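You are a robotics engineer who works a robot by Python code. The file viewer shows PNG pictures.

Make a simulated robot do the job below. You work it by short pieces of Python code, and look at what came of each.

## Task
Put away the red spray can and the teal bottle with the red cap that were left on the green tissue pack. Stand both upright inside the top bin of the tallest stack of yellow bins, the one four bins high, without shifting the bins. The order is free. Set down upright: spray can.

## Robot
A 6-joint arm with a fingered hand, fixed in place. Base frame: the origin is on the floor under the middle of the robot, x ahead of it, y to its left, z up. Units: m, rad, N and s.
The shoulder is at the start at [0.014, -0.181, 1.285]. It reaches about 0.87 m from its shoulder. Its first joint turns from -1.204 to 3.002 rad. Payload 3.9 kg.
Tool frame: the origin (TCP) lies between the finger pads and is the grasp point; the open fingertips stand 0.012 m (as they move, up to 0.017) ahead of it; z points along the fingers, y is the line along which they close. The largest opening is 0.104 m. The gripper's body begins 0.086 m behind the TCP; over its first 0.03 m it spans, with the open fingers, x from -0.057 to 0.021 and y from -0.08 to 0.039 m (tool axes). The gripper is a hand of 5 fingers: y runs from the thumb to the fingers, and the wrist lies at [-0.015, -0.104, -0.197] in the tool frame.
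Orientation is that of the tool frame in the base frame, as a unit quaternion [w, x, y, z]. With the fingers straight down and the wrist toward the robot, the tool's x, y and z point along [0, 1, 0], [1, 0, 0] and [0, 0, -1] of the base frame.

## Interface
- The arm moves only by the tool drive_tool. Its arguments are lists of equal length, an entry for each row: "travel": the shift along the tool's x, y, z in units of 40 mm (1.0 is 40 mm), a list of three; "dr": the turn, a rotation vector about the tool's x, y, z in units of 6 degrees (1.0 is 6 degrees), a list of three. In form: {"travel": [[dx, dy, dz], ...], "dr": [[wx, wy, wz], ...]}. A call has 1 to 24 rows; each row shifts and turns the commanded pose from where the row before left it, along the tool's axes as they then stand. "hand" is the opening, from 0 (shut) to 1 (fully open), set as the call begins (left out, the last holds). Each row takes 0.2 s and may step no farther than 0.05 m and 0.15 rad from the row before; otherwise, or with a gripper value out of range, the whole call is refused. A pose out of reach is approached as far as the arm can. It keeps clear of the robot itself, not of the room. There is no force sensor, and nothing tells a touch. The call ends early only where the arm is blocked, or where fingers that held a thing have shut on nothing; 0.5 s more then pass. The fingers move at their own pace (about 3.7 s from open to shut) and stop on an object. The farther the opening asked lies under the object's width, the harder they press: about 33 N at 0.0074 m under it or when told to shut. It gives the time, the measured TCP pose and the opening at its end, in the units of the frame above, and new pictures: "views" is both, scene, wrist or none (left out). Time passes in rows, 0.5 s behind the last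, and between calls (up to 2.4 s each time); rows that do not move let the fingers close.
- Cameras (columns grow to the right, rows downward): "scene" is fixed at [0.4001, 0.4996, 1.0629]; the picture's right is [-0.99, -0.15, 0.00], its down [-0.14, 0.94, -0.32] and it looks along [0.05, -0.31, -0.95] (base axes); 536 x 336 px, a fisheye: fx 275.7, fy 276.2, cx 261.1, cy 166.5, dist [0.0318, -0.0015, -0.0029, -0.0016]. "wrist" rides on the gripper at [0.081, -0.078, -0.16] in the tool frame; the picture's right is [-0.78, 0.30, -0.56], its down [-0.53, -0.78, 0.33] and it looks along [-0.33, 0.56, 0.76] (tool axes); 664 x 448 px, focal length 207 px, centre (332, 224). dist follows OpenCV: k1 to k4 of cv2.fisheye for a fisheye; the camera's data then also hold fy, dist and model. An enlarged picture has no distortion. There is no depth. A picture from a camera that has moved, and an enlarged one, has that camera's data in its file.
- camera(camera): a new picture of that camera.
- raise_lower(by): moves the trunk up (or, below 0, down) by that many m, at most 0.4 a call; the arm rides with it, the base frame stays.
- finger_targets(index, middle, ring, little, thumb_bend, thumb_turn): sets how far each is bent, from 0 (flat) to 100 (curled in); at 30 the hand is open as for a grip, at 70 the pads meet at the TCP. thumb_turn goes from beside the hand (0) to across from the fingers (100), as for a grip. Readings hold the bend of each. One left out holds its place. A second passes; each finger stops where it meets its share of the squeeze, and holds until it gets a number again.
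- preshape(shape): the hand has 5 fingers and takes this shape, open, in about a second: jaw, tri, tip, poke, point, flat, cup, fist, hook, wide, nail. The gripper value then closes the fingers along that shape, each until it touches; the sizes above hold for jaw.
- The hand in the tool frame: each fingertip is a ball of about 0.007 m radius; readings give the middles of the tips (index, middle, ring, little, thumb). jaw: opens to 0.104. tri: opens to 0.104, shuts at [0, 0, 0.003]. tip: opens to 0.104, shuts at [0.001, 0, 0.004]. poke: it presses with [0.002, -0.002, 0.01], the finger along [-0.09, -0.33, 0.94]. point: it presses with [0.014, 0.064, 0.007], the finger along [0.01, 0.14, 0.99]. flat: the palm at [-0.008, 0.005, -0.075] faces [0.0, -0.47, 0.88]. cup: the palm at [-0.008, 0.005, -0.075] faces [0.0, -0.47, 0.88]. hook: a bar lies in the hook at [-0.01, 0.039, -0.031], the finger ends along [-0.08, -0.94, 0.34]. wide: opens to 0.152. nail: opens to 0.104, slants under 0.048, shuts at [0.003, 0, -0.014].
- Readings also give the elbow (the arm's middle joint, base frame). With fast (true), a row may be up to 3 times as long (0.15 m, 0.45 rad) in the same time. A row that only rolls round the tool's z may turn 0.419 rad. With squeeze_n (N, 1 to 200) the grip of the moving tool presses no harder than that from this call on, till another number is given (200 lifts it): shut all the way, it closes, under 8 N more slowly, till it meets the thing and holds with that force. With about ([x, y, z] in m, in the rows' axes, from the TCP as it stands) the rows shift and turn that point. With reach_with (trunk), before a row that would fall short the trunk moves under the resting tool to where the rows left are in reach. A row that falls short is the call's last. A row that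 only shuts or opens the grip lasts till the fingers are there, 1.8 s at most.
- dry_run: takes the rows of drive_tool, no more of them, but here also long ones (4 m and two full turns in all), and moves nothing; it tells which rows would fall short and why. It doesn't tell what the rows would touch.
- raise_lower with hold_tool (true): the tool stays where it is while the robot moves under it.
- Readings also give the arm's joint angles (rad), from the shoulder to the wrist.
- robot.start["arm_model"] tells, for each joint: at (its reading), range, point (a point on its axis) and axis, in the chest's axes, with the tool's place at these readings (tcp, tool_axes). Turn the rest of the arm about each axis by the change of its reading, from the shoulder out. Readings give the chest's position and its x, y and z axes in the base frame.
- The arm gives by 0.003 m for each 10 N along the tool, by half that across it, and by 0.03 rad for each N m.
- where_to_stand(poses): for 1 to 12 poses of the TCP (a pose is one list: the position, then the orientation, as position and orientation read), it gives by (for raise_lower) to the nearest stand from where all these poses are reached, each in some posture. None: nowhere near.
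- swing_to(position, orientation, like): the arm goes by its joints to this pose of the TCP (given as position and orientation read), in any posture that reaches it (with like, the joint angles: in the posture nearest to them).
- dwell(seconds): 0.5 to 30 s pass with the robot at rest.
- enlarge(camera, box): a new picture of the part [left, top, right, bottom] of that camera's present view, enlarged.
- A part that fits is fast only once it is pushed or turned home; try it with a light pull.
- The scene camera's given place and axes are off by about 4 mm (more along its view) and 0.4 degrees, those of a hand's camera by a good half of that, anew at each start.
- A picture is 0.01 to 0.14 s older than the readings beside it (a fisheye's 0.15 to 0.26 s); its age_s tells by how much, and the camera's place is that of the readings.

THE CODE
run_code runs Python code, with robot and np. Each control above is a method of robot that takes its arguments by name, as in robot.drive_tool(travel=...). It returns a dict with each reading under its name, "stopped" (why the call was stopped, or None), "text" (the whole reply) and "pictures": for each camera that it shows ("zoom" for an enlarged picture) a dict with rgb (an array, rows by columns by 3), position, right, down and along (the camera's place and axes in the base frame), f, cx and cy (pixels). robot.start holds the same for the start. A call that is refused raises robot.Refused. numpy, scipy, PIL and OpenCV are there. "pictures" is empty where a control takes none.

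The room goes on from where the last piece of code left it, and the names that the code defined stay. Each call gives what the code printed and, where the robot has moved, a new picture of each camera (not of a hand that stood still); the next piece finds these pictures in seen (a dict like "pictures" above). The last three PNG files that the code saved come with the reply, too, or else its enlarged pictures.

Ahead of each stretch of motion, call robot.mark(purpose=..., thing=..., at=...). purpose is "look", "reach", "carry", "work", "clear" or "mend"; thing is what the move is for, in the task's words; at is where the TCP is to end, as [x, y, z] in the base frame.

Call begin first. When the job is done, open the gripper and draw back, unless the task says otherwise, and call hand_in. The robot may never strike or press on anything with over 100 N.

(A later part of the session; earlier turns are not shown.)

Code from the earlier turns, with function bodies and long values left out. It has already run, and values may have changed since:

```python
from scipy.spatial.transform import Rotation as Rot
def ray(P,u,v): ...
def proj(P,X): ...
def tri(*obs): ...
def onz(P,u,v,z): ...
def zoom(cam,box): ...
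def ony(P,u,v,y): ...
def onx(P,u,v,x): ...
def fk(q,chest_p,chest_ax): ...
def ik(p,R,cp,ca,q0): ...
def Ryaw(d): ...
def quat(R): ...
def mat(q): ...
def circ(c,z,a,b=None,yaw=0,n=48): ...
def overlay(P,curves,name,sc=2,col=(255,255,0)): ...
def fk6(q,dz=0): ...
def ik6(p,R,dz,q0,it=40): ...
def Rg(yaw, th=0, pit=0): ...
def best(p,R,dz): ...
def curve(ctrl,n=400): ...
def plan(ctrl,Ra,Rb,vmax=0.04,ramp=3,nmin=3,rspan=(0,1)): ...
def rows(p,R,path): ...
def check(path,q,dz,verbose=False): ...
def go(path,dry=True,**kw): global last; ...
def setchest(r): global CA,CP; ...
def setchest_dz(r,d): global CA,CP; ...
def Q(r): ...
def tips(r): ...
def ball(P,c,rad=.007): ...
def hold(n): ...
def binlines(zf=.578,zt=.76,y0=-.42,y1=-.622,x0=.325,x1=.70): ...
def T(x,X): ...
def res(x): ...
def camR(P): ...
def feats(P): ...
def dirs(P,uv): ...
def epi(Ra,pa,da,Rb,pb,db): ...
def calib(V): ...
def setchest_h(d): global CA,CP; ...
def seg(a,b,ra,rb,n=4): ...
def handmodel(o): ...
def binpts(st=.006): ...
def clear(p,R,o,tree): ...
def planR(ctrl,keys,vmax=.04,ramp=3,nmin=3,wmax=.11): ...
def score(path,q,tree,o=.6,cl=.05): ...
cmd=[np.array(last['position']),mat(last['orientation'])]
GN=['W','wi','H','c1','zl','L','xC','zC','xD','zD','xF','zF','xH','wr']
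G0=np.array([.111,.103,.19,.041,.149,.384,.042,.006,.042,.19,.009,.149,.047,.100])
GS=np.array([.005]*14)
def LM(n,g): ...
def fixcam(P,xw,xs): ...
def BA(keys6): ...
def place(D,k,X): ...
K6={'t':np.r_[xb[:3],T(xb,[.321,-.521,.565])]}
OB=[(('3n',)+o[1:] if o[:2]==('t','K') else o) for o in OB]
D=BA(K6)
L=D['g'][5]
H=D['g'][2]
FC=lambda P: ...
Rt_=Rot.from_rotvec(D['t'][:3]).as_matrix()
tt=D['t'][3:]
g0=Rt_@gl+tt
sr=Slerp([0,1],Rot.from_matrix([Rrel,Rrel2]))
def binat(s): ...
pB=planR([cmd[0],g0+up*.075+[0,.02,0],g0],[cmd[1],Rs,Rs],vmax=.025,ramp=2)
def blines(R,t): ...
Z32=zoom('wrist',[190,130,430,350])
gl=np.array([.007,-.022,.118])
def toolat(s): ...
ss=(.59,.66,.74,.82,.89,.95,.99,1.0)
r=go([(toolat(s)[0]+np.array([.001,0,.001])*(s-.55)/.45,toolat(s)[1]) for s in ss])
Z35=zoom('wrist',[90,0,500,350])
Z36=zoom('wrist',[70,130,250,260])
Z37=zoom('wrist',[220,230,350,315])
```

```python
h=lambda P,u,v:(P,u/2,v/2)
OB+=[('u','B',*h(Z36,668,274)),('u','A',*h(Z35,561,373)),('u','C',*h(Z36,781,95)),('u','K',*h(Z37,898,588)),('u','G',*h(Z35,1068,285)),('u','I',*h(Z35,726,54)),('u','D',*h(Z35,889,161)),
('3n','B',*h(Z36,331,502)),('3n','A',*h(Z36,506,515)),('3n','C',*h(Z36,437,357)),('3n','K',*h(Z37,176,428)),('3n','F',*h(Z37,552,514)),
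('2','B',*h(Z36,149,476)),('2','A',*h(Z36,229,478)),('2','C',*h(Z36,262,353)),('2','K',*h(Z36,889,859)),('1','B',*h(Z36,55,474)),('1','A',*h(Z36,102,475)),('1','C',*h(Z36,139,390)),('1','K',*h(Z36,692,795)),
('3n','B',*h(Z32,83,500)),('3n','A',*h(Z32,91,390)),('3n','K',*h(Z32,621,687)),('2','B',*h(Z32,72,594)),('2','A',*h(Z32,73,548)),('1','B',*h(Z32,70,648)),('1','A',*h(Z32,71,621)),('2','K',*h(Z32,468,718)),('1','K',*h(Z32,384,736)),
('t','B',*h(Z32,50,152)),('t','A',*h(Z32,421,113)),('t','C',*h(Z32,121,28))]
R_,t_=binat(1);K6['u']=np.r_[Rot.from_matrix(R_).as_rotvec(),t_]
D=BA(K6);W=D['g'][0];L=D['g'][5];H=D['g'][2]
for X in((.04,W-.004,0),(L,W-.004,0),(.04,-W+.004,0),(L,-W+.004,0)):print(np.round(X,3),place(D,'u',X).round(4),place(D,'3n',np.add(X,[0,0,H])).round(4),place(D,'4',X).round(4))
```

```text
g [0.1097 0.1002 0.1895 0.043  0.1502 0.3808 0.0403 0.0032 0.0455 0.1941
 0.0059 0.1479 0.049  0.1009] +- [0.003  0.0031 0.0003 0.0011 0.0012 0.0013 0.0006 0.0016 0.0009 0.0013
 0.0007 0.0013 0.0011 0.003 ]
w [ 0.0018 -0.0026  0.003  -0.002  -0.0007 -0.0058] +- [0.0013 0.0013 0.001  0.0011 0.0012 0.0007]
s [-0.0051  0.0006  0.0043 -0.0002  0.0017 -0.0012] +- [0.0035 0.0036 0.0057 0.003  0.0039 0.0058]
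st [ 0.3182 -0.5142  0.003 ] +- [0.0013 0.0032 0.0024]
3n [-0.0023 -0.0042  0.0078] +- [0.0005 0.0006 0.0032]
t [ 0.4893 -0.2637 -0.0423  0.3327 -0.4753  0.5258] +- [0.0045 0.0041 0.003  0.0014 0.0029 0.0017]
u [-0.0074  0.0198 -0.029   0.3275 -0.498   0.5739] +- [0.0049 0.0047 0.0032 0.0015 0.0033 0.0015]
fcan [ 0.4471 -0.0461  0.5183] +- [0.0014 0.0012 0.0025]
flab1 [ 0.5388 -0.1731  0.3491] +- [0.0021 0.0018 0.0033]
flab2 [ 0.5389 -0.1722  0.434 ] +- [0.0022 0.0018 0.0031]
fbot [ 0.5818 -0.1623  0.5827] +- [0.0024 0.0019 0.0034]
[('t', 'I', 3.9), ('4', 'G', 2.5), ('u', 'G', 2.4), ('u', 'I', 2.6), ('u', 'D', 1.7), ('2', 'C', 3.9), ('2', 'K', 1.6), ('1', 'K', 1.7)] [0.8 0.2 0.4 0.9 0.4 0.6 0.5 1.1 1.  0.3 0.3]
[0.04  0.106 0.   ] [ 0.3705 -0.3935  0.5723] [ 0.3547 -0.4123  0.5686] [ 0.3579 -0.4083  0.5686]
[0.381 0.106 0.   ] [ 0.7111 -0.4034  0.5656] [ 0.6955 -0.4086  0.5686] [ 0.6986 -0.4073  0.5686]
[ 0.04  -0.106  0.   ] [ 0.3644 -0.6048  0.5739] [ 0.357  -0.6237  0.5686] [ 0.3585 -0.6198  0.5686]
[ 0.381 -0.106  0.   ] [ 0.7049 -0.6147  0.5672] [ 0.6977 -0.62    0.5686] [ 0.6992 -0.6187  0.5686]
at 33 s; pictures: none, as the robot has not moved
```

```python
tg=cmd[0]+[-.0068,-.0205,0]
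robot.mark(purpose='mend',thing='top yellow bin',at=(tg-[0,0,.006]).round(3).tolist())
r=go(plan([cmd[0],cmd[0]+[-.001,-.012,.001],tg],cmd[1],cmd[1],vmax=.005,ramp=1))
Z38=zoom('wrist',[230,0,480,170]);overlay(Z38,[],'b.png',col=(0,0,255))
Z39=zoom('wrist',[70,110,280,250]);overlay(Z39,[],'a.png')
Z40=zoom('wrist',[210,225,340,310]);overlay(Z40,[],'c.png')
```

```text
t: 34.8
position: [0.3263, -0.5378, 0.693]
orientation: [0.132, 0.695, 0.668, -0.229]
finger_gap: 0.0
shape: jaw
bend: [71.0, 71.0, 71.0, 72.0, 68.0, 100.0]
fingertips: [[0.0042, 0.0042, 0.0028], [-0.012, 0.0035, 0.0042], [-0.0277, 0.0041, 0.0002], [-0.0435, 0.002, -0.0127], [-0.001, -0.0087, 0.0025]]
joint angles: [-0.279, 0.606, 0.0, 1.525, -0.045, -0.763, 0.218]
elbow: [-0.0368, -0.3703, 0.977]
joints allow a turn about the tool's z of: [2.793, -2.443]
trunk travel left (down, up): [-0.348, 0.109]
chest position: [-0.0223, -0.0053, 1.2447]
chest axes: [[0.9995, 0.0001, -0.0326], [0.0, 1.0, 0.0042], [0.0326, -0.0042, 0.9995]]
stopped None err [-0.0008  0.003   0.0007] [ 0.32 -0.07  0.01]
at 35 s; pictures: scene, wrist, b.png, a.png, c.png
```

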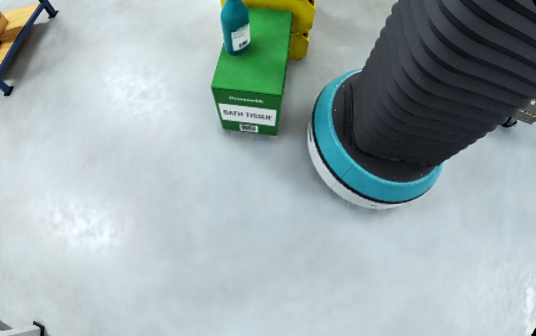

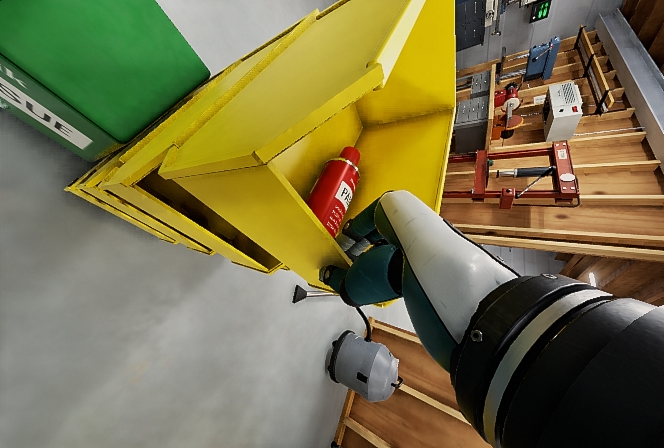

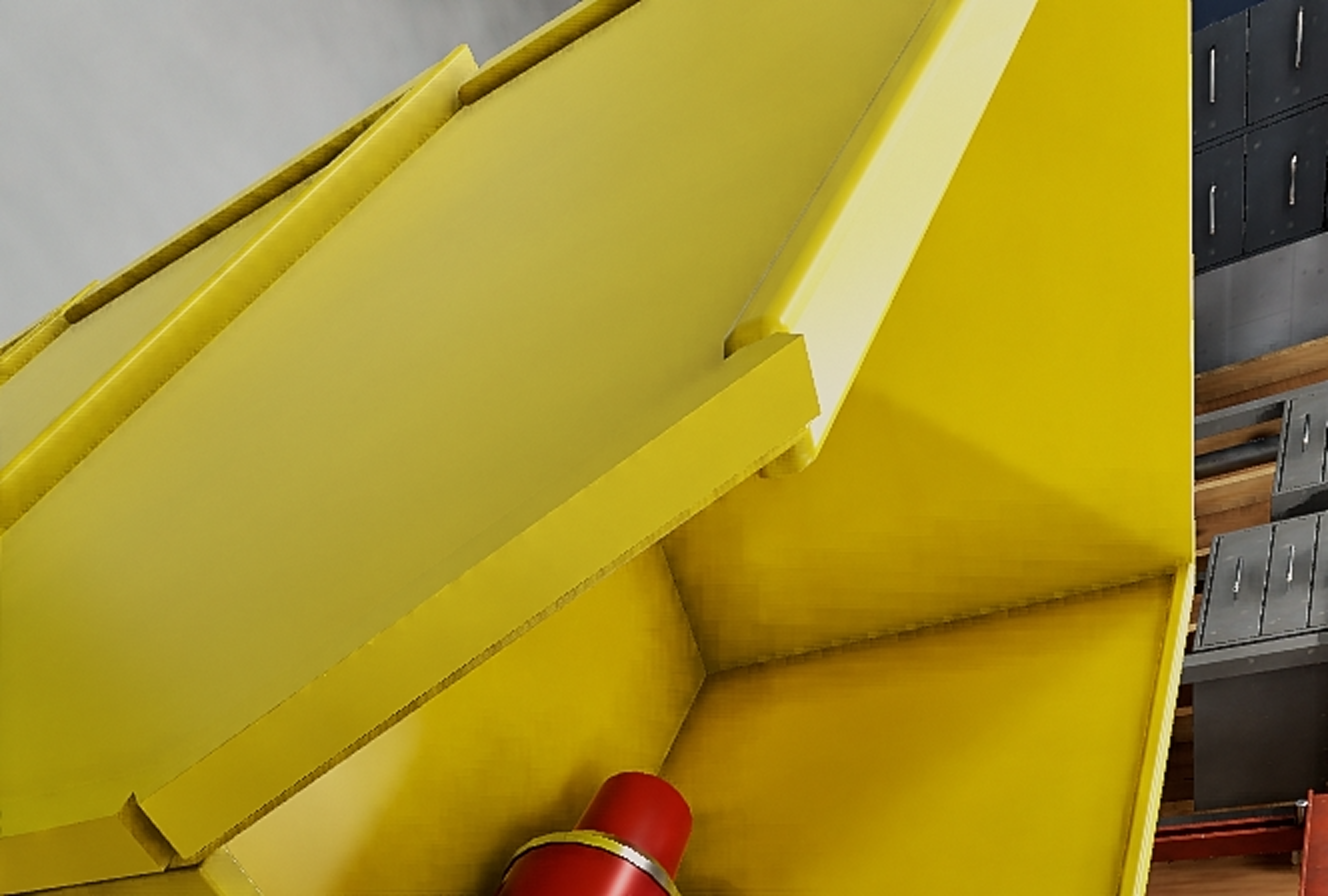

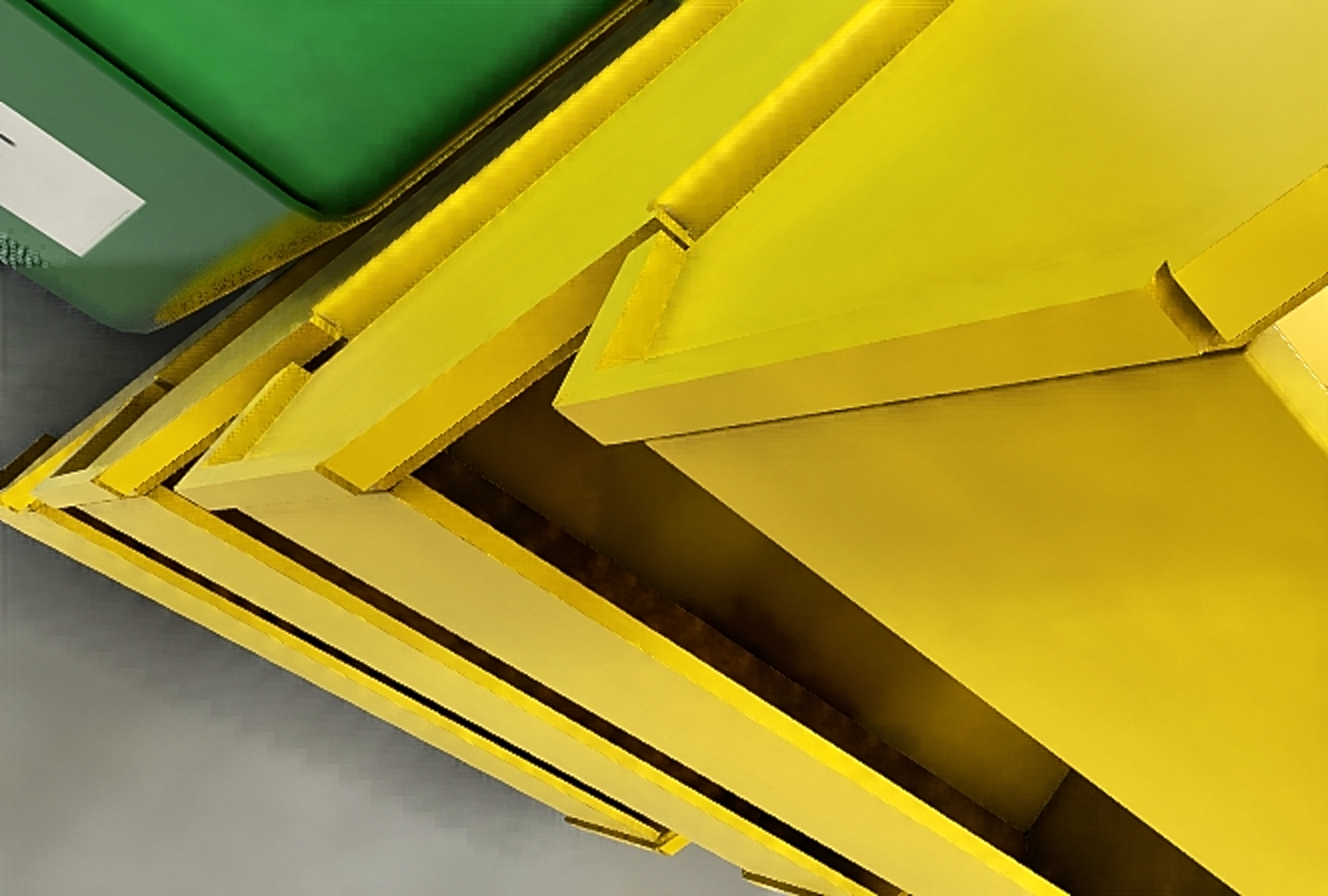

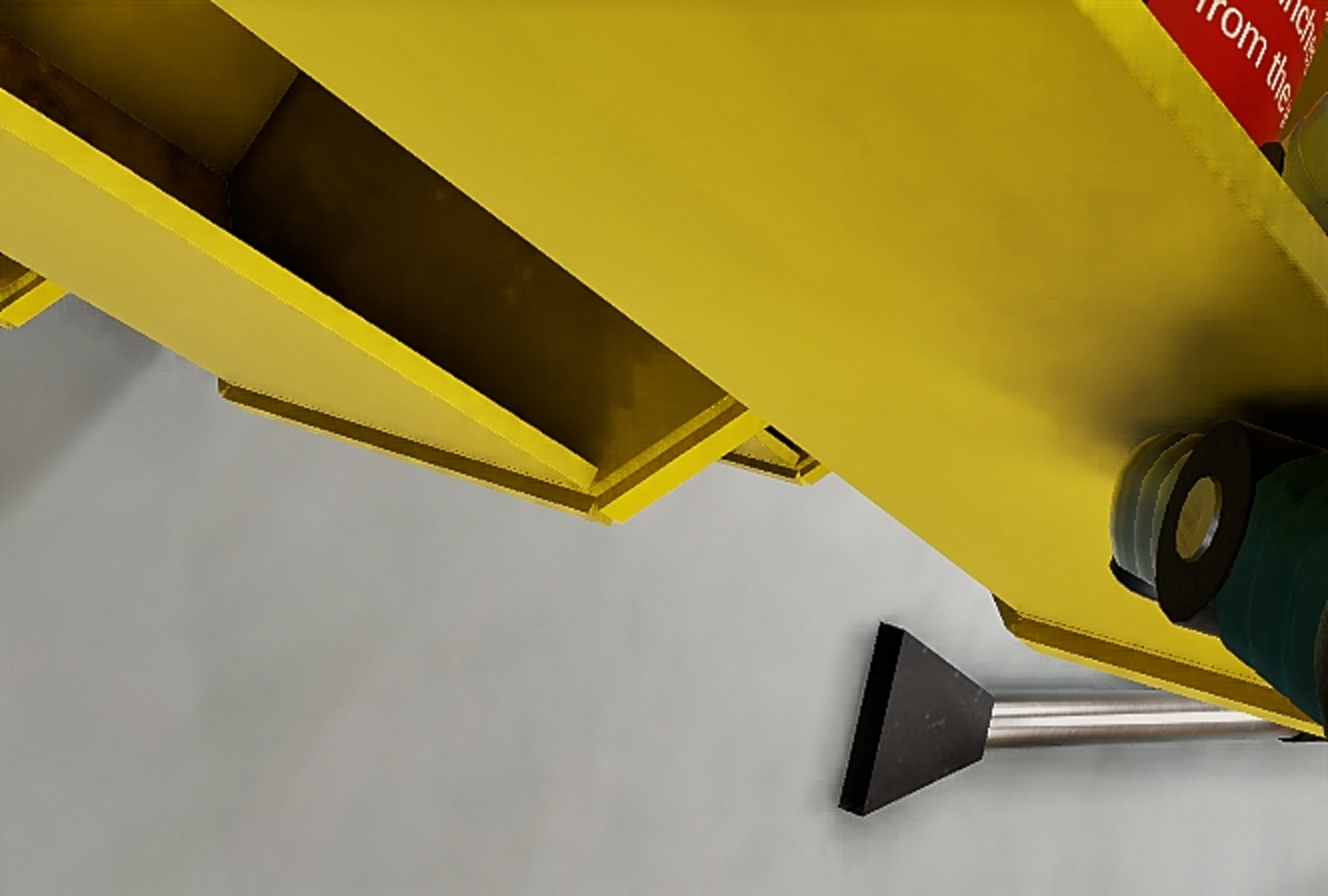

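```python
GN=GN[:14]+['yE','xI','yI','xG','yG','xN','yN','zN'];G0=np.r_[G0[:14],.111,.375,.108,.375,.099,.376,.103,.004];GS=np.r_[GS[:14],[.004]*8]
def LM(n,g):
    g=dict(zip(GN,g));W,wi,H,L=g['W'],g['wi'],g['H'],g['L']
    return np.array({'A':(0,W,g['zl']),'B':(0,W,g['c1']),'C':(g['xC'],W,g['zC']),'D':(g['xD'],W,g['zD']),'E':(L,g['yE'],H),'F':(g['xF'],-wi,g['zF']),'G':(g['xG'],-g['yG'],H-.001),'H':(g['xH'],-g['yG'],H-.002),'I':(g['xI'],g['yI'],0),'J':(g['xF'],-wi,g['c1']+.002),'K':(0,-g['wr'],g['c1']),'K2':(0,g['wr'],g['c1']),'N':(g['xN'],-wi,g['zN']),'M':(.044,-wi,g['zN']),'F2':(g['xF'],wi,g['zF'])}[n])
OB+=[('v','B',*h(Z39,553,405)),('v','A',*h(Z39,1150,286)),('v','C',*h(Z39,661,231)),('v','K2',*h(Z39,607,445)),('v','K',*h(Z40,1011,634)),('v','G',*h(Z38,1186,563)),('v','I',*h(Z38,458,95)),('v','D',*h(Z38,803,335)),('v','N',*h(Z38,707,674)),('u','N',*h(Z35,836,329)),('u','K2',*h(Z36,717,316)),
('3n','B',*h(Z39,175,491)),('3n','A',*h(Z39,316,467)),('3n','C',*h(Z39,293,362)),('3n','D',*h(Z39,658,211)),('3n','K',*h(Z40,220,395)),('3n','F',*h(Z40,598,468)),('3n','E',*h(Z38,465,44)),('3n','M',*h(Z40,231,180)),('3n','M',*h(Z37,179,210)),('3n','K2',*h(Z39,208,511)),('3n','I',*h(Z38,62,318)),
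('2','B',*h(Z39,33,493)),('2','A',*h(Z39,96,481)),('2','D',*h(Z39,316,318)),('2','D',*h(Z36,463,304)),('2','E',*h(Z38,96,281))]
OB=[o for o in OB if o[:2]!=('2','C')]
K6['v']=np.array([0,.02,0,.32,-.518,.574])
D=BA(K6);W=D['g'][0];L=D['g'][5];H=D['g'][2];print(dict(zip(GN,D['g'].round(4).tolist())))
for X in((.04,W-.004,0),(L,W-.004,0),(.04,-W+.004,0),(L,-W+.004,0)):print(np.round(X,3),place(D,'v',X).round(4),place(D,'3n',np.add(X,[0,0,H])).round(4),place(D,'4',X).round(4))
```

```text
g [0.1088 0.1016 0.1896 0.0419 0.149  0.3793 0.0397 0.0028 0.0468 0.1926
 0.0064 0.1475 0.05   0.1031 0.1097 0.3695 0.1077 0.3778 0.0986 0.383
 0.103  0.0033] +- [0.0005 0.0011 0.0003 0.0011 0.0012 0.0014 0.0006 0.0016 0.0006 0.0012
 0.0007 0.0012 0.0011 0.0005 0.001  0.0025 0.0011 0.0016 0.0014 0.0034
 0.004  0.0017]
w [ 0.0009 -0.002   0.0038 -0.0014  0.     -0.0059] +- [0.0012 0.0012 0.001  0.001  0.0011 0.0007]
s [-0.0052  0.0007  0.0046 -0.0005  0.0016 -0.0013] +- [0.0035 0.0036 0.0057 0.003  0.0038 0.0058]
st [ 0.3176 -0.5143 -0.0007] +- [0.0012 0.0012 0.0025]
3n [-0.0024 -0.0038  0.0077] +- [0.0005 0.0005 0.0024]
t [ 0.4951 -0.2674 -0.0466  0.3321 -0.4752  0.5269] +- [0.0042 0.0039 0.0033 0.0013 0.0013 0.001 ]
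u [ 0.0034  0.0155 -0.0291  0.3275 -0.497   0.5747] +- [0.0042 0.0036 0.0032 0.0013 0.0012 0.0013]
v [-0.0021  0.0151 -0.0086  0.3172 -0.5188  0.5735] +- [0.0042 0.0037 0.003  0.0013 0.0012 0.0013]
fcan [ 0.4474 -0.0471  0.5175] +- [0.0014 0.0011 0.0024]
flab1 [ 0.5391 -0.1744  0.3478] +- [0.0021 0.0017 0.0033]
flab2 [ 0.5392 -0.1735  0.4329] +- [0.0022 0.0017 0.0031]
fbot [ 0.5818 -0.1637  0.5823] +- [0.0023 0.0018 0.0034]
[('t', 'H', 2.1), ('t', 'I', 4.0), ('v', 'I', 2.0), ('u', 'N', 2.5), ('3n', 'M', 1.7), ('3n', 'I', 8.0), ('2', 'D', 1.5)] [0.6 0.1 0.4 0.8 0.3 0.6 0.5 1.1 1.  0.3 0.3]
{'W': 0.1088, 'wi': 0.1016, 'H': 0.1896, 'c1': 0.0419, 'zl': 0.149, 'L': 0.3793, 'xC': 0.0397, 'zC': 0.0028, 'xD': 0.0468, 'zD': 0.1926, 'xF': 0.0064, 'zF': 0.1475, 'xH': 0.05, 'wr': 0.1031, 'yE': 0.1097, 'xI': 0.3695, 'yI': 0.1077, 'xG': 0.3778, 'yG': 0.0986, 'xN': 0.383, 'yN': 0.103, 'zN': 0.0033}
[0.04  0.105 0.   ] [ 0.3581 -0.4144  0.5727] [ 0.3544 -0.413   0.5688] [ 0.3576 -0.4095  0.5688]
[0.379 0.105 0.   ] [ 0.6973 -0.4174  0.5676] [ 0.6937 -0.4107  0.5688] [ 0.697  -0.4098  0.5688]
[ 0.04  -0.105  0.   ] [ 0.3563 -0.6239  0.5731] [ 0.3559 -0.6226  0.5688] [ 0.3575 -0.6191  0.5688]
[ 0.379 -0.105  0.   ] [ 0.6955 -0.6269  0.568 ] [ 0.6952 -0.6202  0.5688] [ 0.6968 -0.6193  0.5688]
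at 35 s; pictures: none, as the robot has not moved
```

```python
for P,u,v in(h(Z38,458,110),h(Z38,0,535),h(Z39,692,240),h(Z39,953,0)):print('wall',onz(FC(P),u,v,.570))
for P,u,v in(h(Z38,440,62),h(Z38,0,470),h(Z39,655,200),h(Z39,872,0)):print('rail',onz(FC(P),u,v,.563))
Rn=Rot.from_euler('z',.045).as_matrix()@cmd[1]
r=go(plan([cmd[0],cmd[0]+[.0005,.0018,0]],cmd[1],Rn,vmax=.005,ramp=1,nmin=4))
Z41=zoom('wrist',[230,0,480,170]);overlay(Z41,[],'b.png',col=(0,0,255))
Z42=zoom('wrist',[70,110,280,250]);overlay(Z42,[],'a.png')
```

```text
wall [ 0.6754 -0.4162  0.57  ]
wall [ 0.4398 -0.4147  0.57  ]
wall [ 0.3622 -0.414   0.57  ]
wall [ 0.4249 -0.4146  0.57  ]
rail [ 0.6879 -0.4056  0.563 ]
rail [ 0.4556 -0.4077  0.563 ]
rail [ 0.3659 -0.4086  0.563 ]
rail [ 0.4172 -0.4082  0.563 ]
t: 35.8
position: [0.3278, -0.5373, 0.6943]
orientation: [0.138, 0.683, 0.681, -0.227]
finger_gap: 0.0
shape: jaw
bend: [71.0, 71.0, 71.0, 72.0, 68.0, 100.0]
fingertips: [[0.0057, 0.0039, 0.0031], [-0.012, 0.0035, 0.0042], [-0.0277, 0.0041, 0.0002], [-0.044, 0.0016, -0.0132], [-0.001, -0.0087, 0.0025]]
joint angles: [-0.291, 0.614, 0.0, 1.534, -0.031, -0.738, 0.188]
elbow: [-0.0359, -0.3725, 0.9802]
joints allow a turn about the tool's z of: [2.793, -2.618]
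trunk travel left (down, up): [-0.348, 0.109]
chest position: [-0.0225, -0.0052, 1.2447]
chest axes: [[0.9995, 0.0, -0.0325], [0.0001, 1.0, 0.0041], [0.0325, -0.0041, 0.9995]]
stopped None err [0.0002 0.0017 0.002 ] [ 0.16 -0.17 -0.42]
at 36 s; pictures: scene, wrist, b.png, a.png
```

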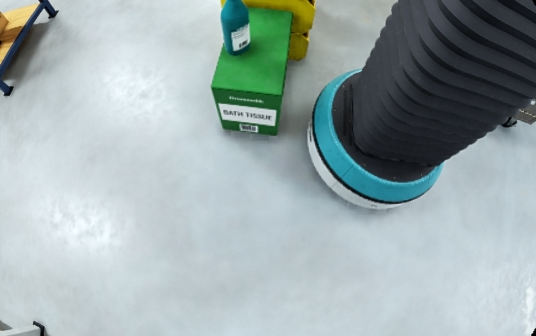

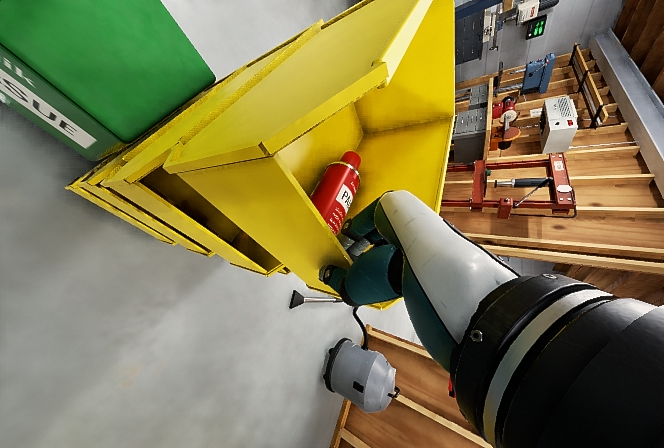

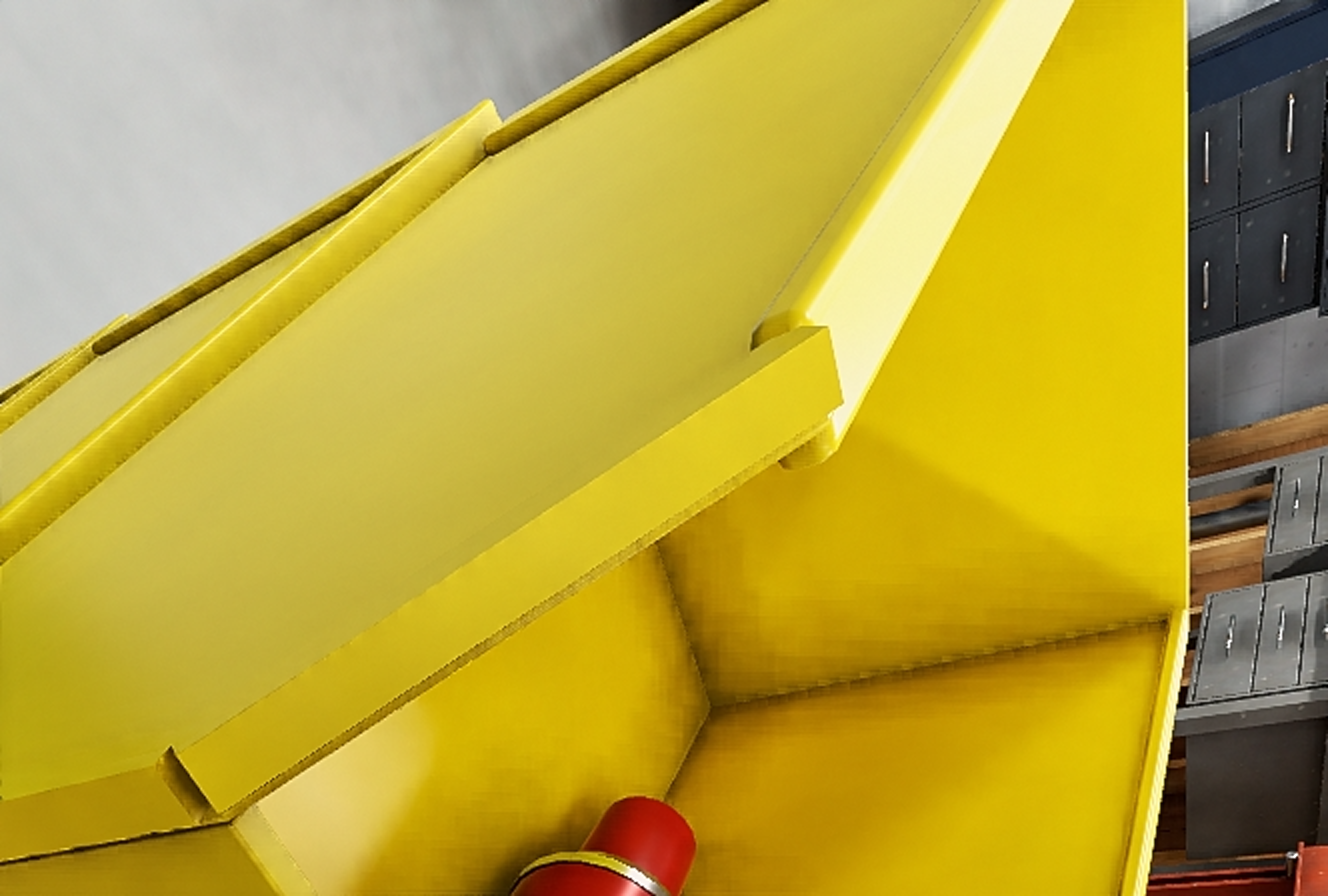

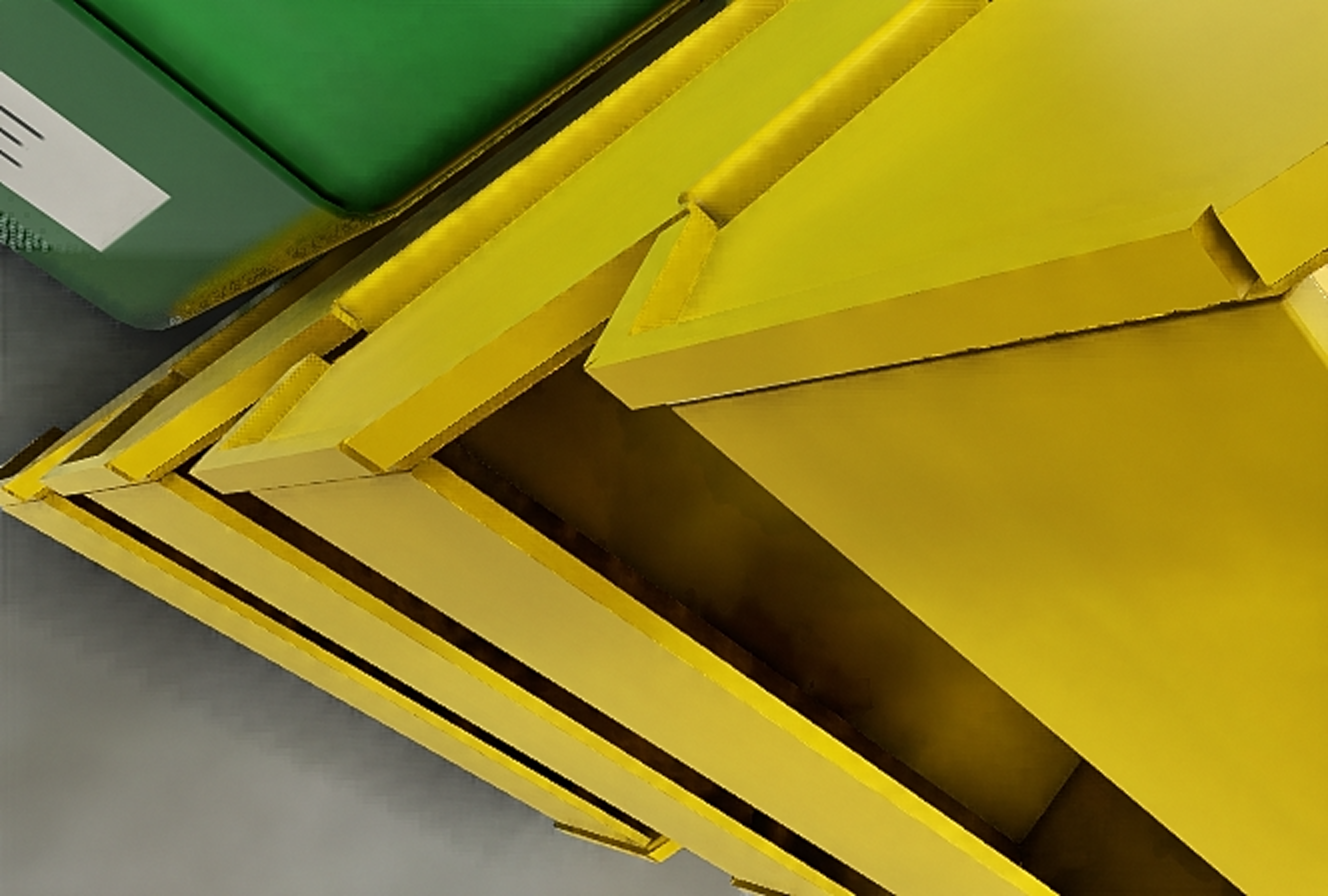

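```python
Rn=Rot.from_euler('z',.06).as_matrix()@cmd[1]
r=go(plan([cmd[0],cmd[0]+[0,0,-.001]],cmd[1],Rn,vmax=.005,ramp=1,nmin=4))
Z43=zoom('wrist',[230,0,480,170]);overlay(Z43,[],'b.png',col=(0,0,255))
Z44=zoom('wrist',[70,110,280,250]);overlay(Z44,[],'a.png')
```

```text
t: 36.9
position: [0.3284, -0.5376, 0.6925]
orientation: [0.149, 0.66, 0.702, -0.222]
finger_gap: 0.0
shape: jaw
bend: [71.0, 71.0, 71.0, 72.0, 68.0, 100.0]
fingertips: [[0.0075, 0.0045, 0.0042], [-0.0108, 0.0039, 0.0037], [-0.0271, 0.0018, 0.0001], [-0.0431, 0.0001, -0.0133], [0.0013, -0.0095, 0.0023]]
joint angles: [-0.312, 0.63, 0.0, 1.536, -0.007, -0.684, 0.14]
elbow: [-0.0427, -0.3773, 0.9789]
joints allow a turn about the tool's z of: [2.967, -2.967]
trunk travel left (down, up): [-0.348, 0.109]
chest position: [-0.0226, -0.0053, 1.2447]
chest axes: [[0.9995, 0.0001, -0.0324], [0.0001, 1.0, 0.0042], [0.0324, -0.0042, 0.9995]]
stopped None err [0.0008 0.0014 0.0012] [-0.11 -0.49 -0.06]
at 37 s; pictures: scene, wrist, b.png, a.png
```

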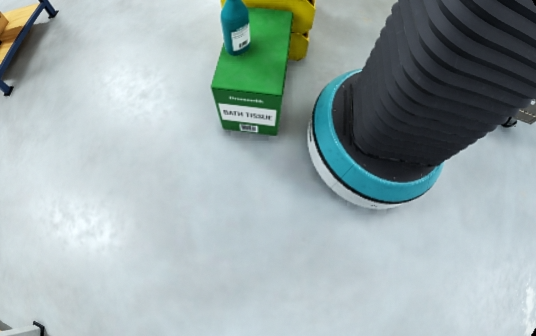

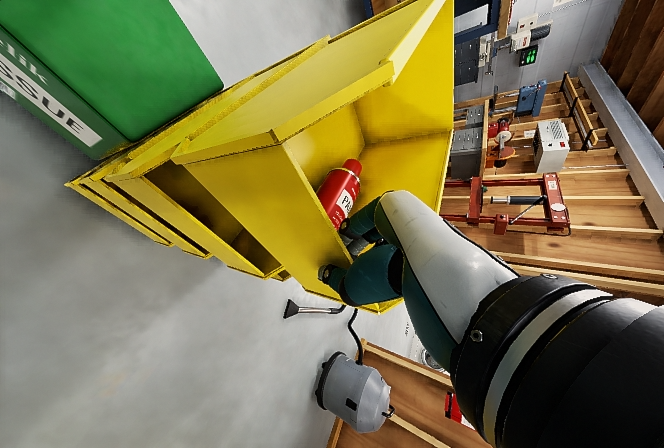

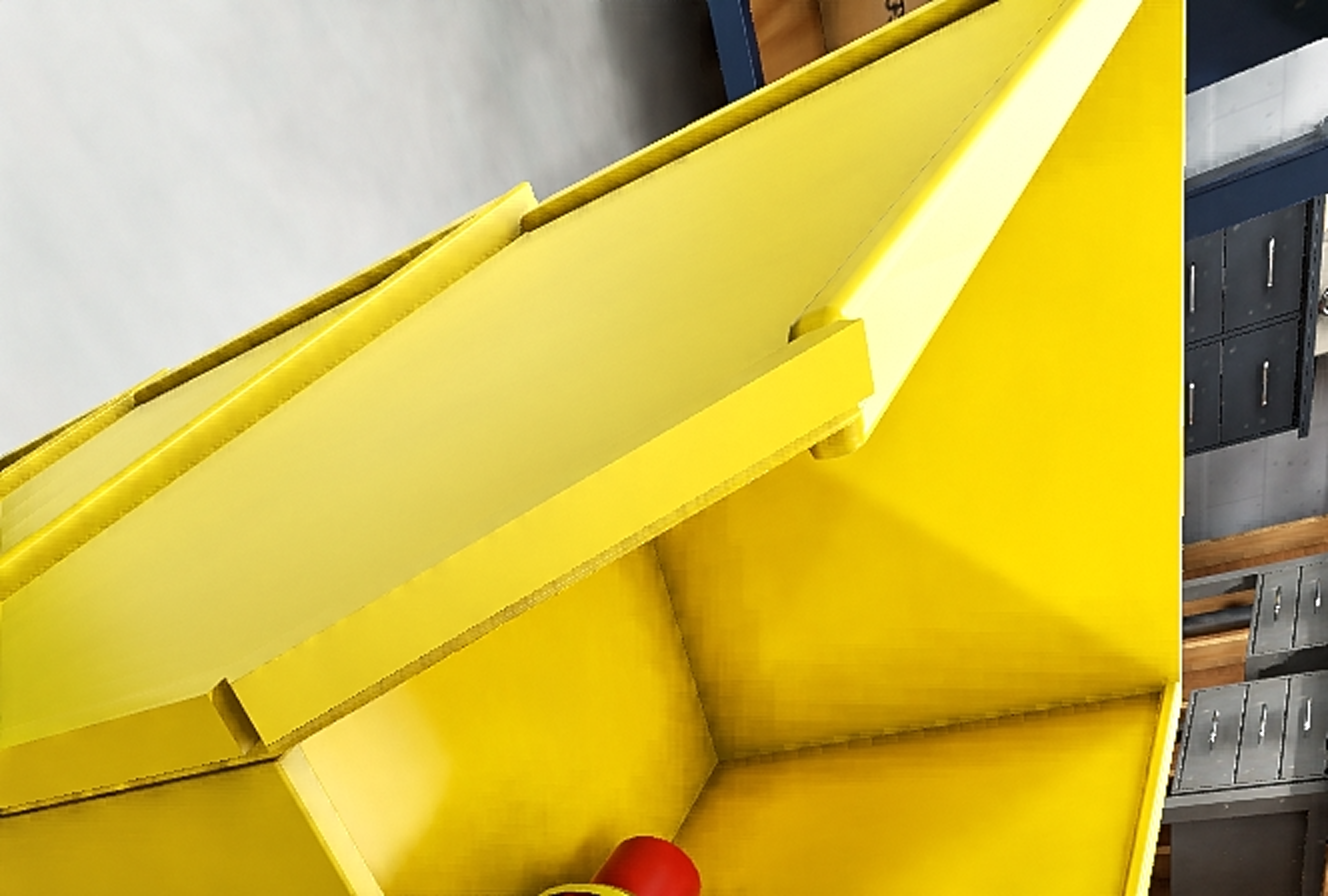

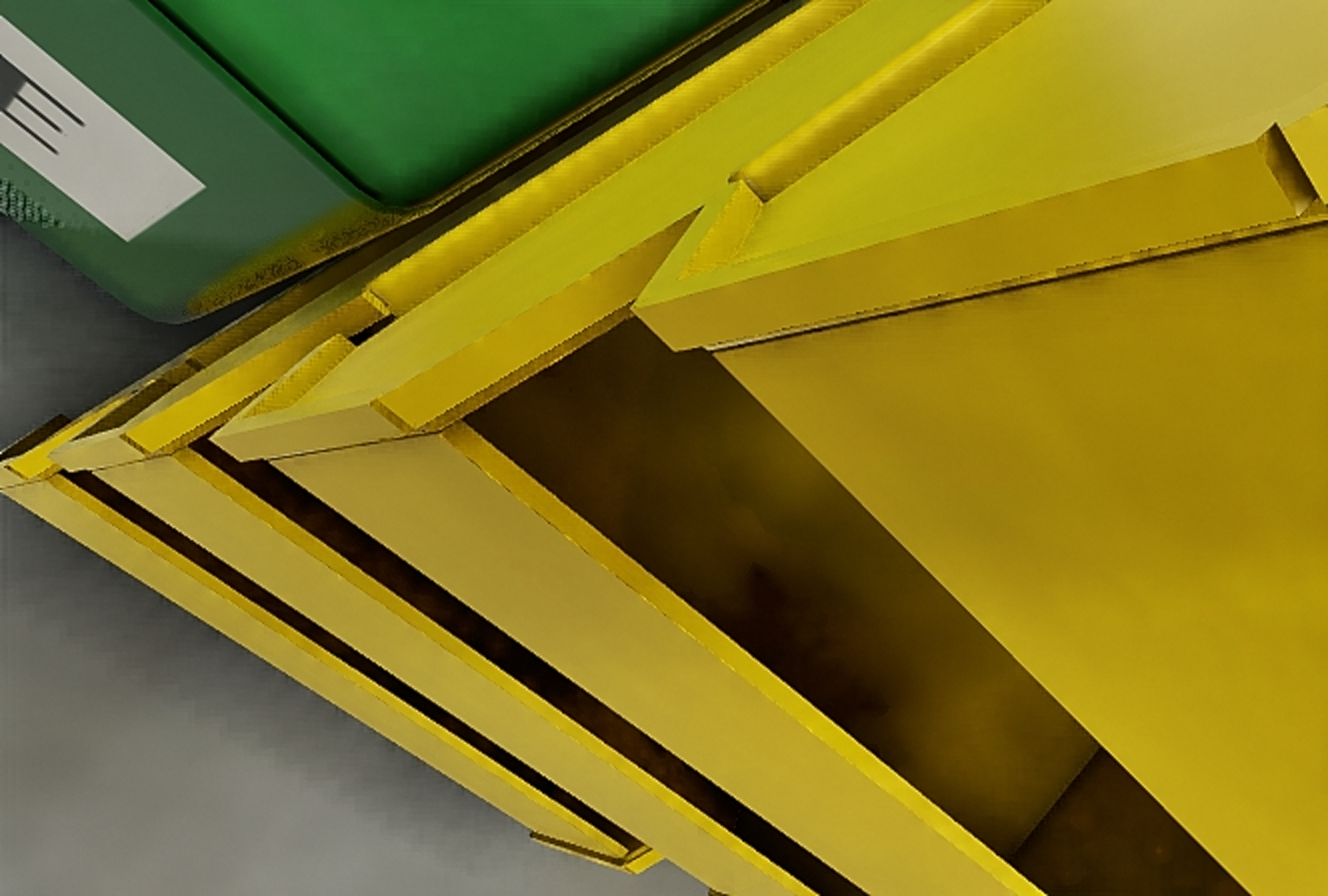

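```python
OB=[o for o in OB if o[1]!='I']
OB+=[('x','B',*h(Z44,633,309)),('x','A',*h(Z44,1256,142)),('x','C',*h(Z44,741,179)),('x','K2',*h(Z44,674,352)),('x','G',*h(Z43,1175,684)),('x','D',*h(Z43,862,320)),('x','N',*h(Z43,718,762)),
('3n','B',*h(Z44,211,435)),('3n','A',*h(Z44,370,403)),('3n','C',*h(Z44,342,334)),('3n','E',*h(Z43,526,181)),('3n','K2',*h(Z44,241,462)),('2','B',*h(Z44,46,454)),('2','A',*h(Z44,121,434)),('2','D',*h(Z44,366,290)),('2','E',*h(Z43,167,368))]
K6['x']=np.array([0,.02,0,.32,-.518,.574])
D=BA(K6);W=D['g'][0];L=D['g'][5];H=D['g'][2]
for X in((.04,W-.004,0),(L,W-.004,0),(.04,-W+.004,0),(L,-W+.004,0)):print(np.round(X,3),place(D,'x',X).round(4),place(D,'3n',np.add(X,[0,0,H])).round(4),place(D,'4',X).round(4))
```

```text
g [0.1088 0.1017 0.1896 0.0418 0.1487 0.3793 0.0397 0.0025 0.0468 0.1921
 0.0066 0.1472 0.0501 0.1031 0.1098 0.375  0.108  0.378  0.0985 0.3814
 0.103  0.0031] +- [0.0005 0.0011 0.0003 0.0011 0.0012 0.0013 0.0005 0.0015 0.0006 0.0012
 0.0007 0.0012 0.0011 0.0004 0.001  0.004  0.004  0.0016 0.0014 0.0032
 0.004  0.0016]
w [ 0.0008 -0.0019  0.0034 -0.0019  0.0003 -0.0058] +- [0.0011 0.0012 0.001  0.0009 0.0011 0.0006]
s [-0.0053  0.001   0.0047 -0.0002  0.0017 -0.0009] +- [0.0035 0.0036 0.0057 0.003  0.0039 0.0058]
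st [ 3.170e-01 -5.142e-01 -5.000e-04] +- [0.0011 0.0011 0.0025]
3n [-0.0024 -0.0038  0.0072] +- [0.0004 0.0004 0.0022]
t [ 0.4952 -0.265  -0.0463  0.3312 -0.4752  0.5266] +- [0.0043 0.0039 0.0035 0.0012 0.0012 0.0009]
u [ 0.0052  0.0147 -0.0274  0.3271 -0.4968  0.5745] +- [0.0046 0.0038 0.0037 0.0013 0.0012 0.0013]
v [ 0.0007  0.0123 -0.0079  0.3169 -0.5185  0.5733] +- [0.0042 0.0036 0.0032 0.0012 0.0012 0.0013]
x [ 0.0023  0.0105 -0.0141  0.3175 -0.5168  0.5737] +- [0.0047 0.0043 0.0034 0.0014 0.0012 0.0015]
fcan [ 0.4469 -0.0471  0.5172] +- [0.0013 0.0011 0.0024]
flab1 [ 0.5385 -0.1743  0.3476] +- [0.002  0.0017 0.0033]
flab2 [ 0.5386 -0.1734  0.4326] +- [0.0021 0.0016 0.0031]
fbot [ 0.5813 -0.1635  0.5818] +- [0.0023 0.0018 0.0034]
[('t', 'H', 2.1), ('u', 'N', 2.5), ('3n', 'M', 1.7), ('2', 'D', 1.5)] [0.7 0.1 0.4 0.8 0.3 0.6 0.5 1.1 1.  0.3 0.3]
[0.04  0.105 0.   ] [ 0.359  -0.4125  0.5735] [ 0.3539 -0.413   0.5687] [ 0.3571 -0.4094  0.5687]
[0.379 0.105 0.   ] [ 0.6983 -0.4173  0.57  ] [ 0.6932 -0.4107  0.5687] [ 0.6964 -0.4096  0.5687]
[ 0.04  -0.105  0.   ] [ 0.3561 -0.6221  0.5731] [ 0.3553 -0.6226  0.5687] [ 0.357  -0.6191  0.5687]
[ 0.379 -0.105  0.   ] [ 0.6953 -0.6269  0.5695] [ 0.6946 -0.6203  0.5687] [ 0.6963 -0.6192  0.5687]
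at 37 s; pictures: none, as the robot has not moved
```

```python
Rn=Rot.from_euler('z',-.03).as_matrix()@cmd[1]
r=go(plan([cmd[0],cmd[0]+[0,0.0003,-.0065]],cmd[1],Rn,vmax=.003,ramp=1,nmin=4))
Z45=zoom('wrist',[70,110,280,250])
r=go(hold(3),dry=False,hand=0.3)
Z46=zoom('wrist',[230,0,480,170]);overlay(Z46,[],'b.png',col=(0,0,255))
Z47=zoom('wrist',[70,110,280,250]);overlay(Z47,[],'a.png');overlay(Z45,[],'c.png',sc=1)
```

```text
t: 38.2
position: [0.3271, -0.5369, 0.6874]
orientation: [0.145, 0.672, 0.691, -0.225]
finger_gap: 0.0
shape: jaw
bend: [71.0, 71.0, 71.0, 72.0, 68.0, 100.0]
fingertips: [[0.0075, 0.0045, 0.0042], [-0.0108, 0.0039, 0.0037], [-0.027, 0.0031, -0.0004], [-0.0419, 0.001, -0.0129], [0.0013, -0.0095, 0.0023]]
joint angles: [-0.29, 0.606, 0.0, 1.513, -0.033, -0.696, 0.157]
elbow: [-0.0392, -0.3686, 0.9749]
joints allow a turn about the tool's z of: [2.793, -2.443]
trunk travel left (down, up): [-0.348, 0.109]
chest position: [-0.0219, -0.0033, 1.244]
chest axes: [[0.9995, 0.0, -0.0318], [0.0001, 1.0, 0.0033], [0.0318, -0.0033, 0.9995]]
stopped None err [-0.0005  0.0018  0.0026] [-0.14 -0.43 -0.29]
t: 39.7
position: [0.3277, -0.5361, 0.6857]
orientation: [0.144, 0.672, 0.691, -0.224]
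finger_gap: 0.0329
shape: jaw
bend: [59.0, 58.0, 58.0, 58.0, 57.0, 100.0]
fingertips: [[0.0061, 0.022, 0.0039], [-0.0113, 0.0233, 0.0046], [-0.0281, 0.0239, 0.0002], [-0.0426, 0.0242, -0.0131], [-0.0003, -0.0243, 0.0026]]
joint angles: [-0.286, 0.599, 0.0, 1.503, -0.037, -0.689, 0.154]
elbow: [-0.0383, -0.37, 0.9758]
joints allow a turn about the tool's z of: [2.793, -2.443]
trunk travel left (down, up): [-0.348, 0.109]
chest position: [-0.0217, -0.0046, 1.244]
chest axes: [[0.9995, 0.0001, -0.0322], [0.0, 1.0, 0.0035], [0.0322, -0.0035, 0.9995]]
stopped None err [0.0001 0.0026 0.0009] [ 0.02 -0.42 -0.3 ]
at 40 s; pictures: scene, wrist, b.png, a.png, c.png
```

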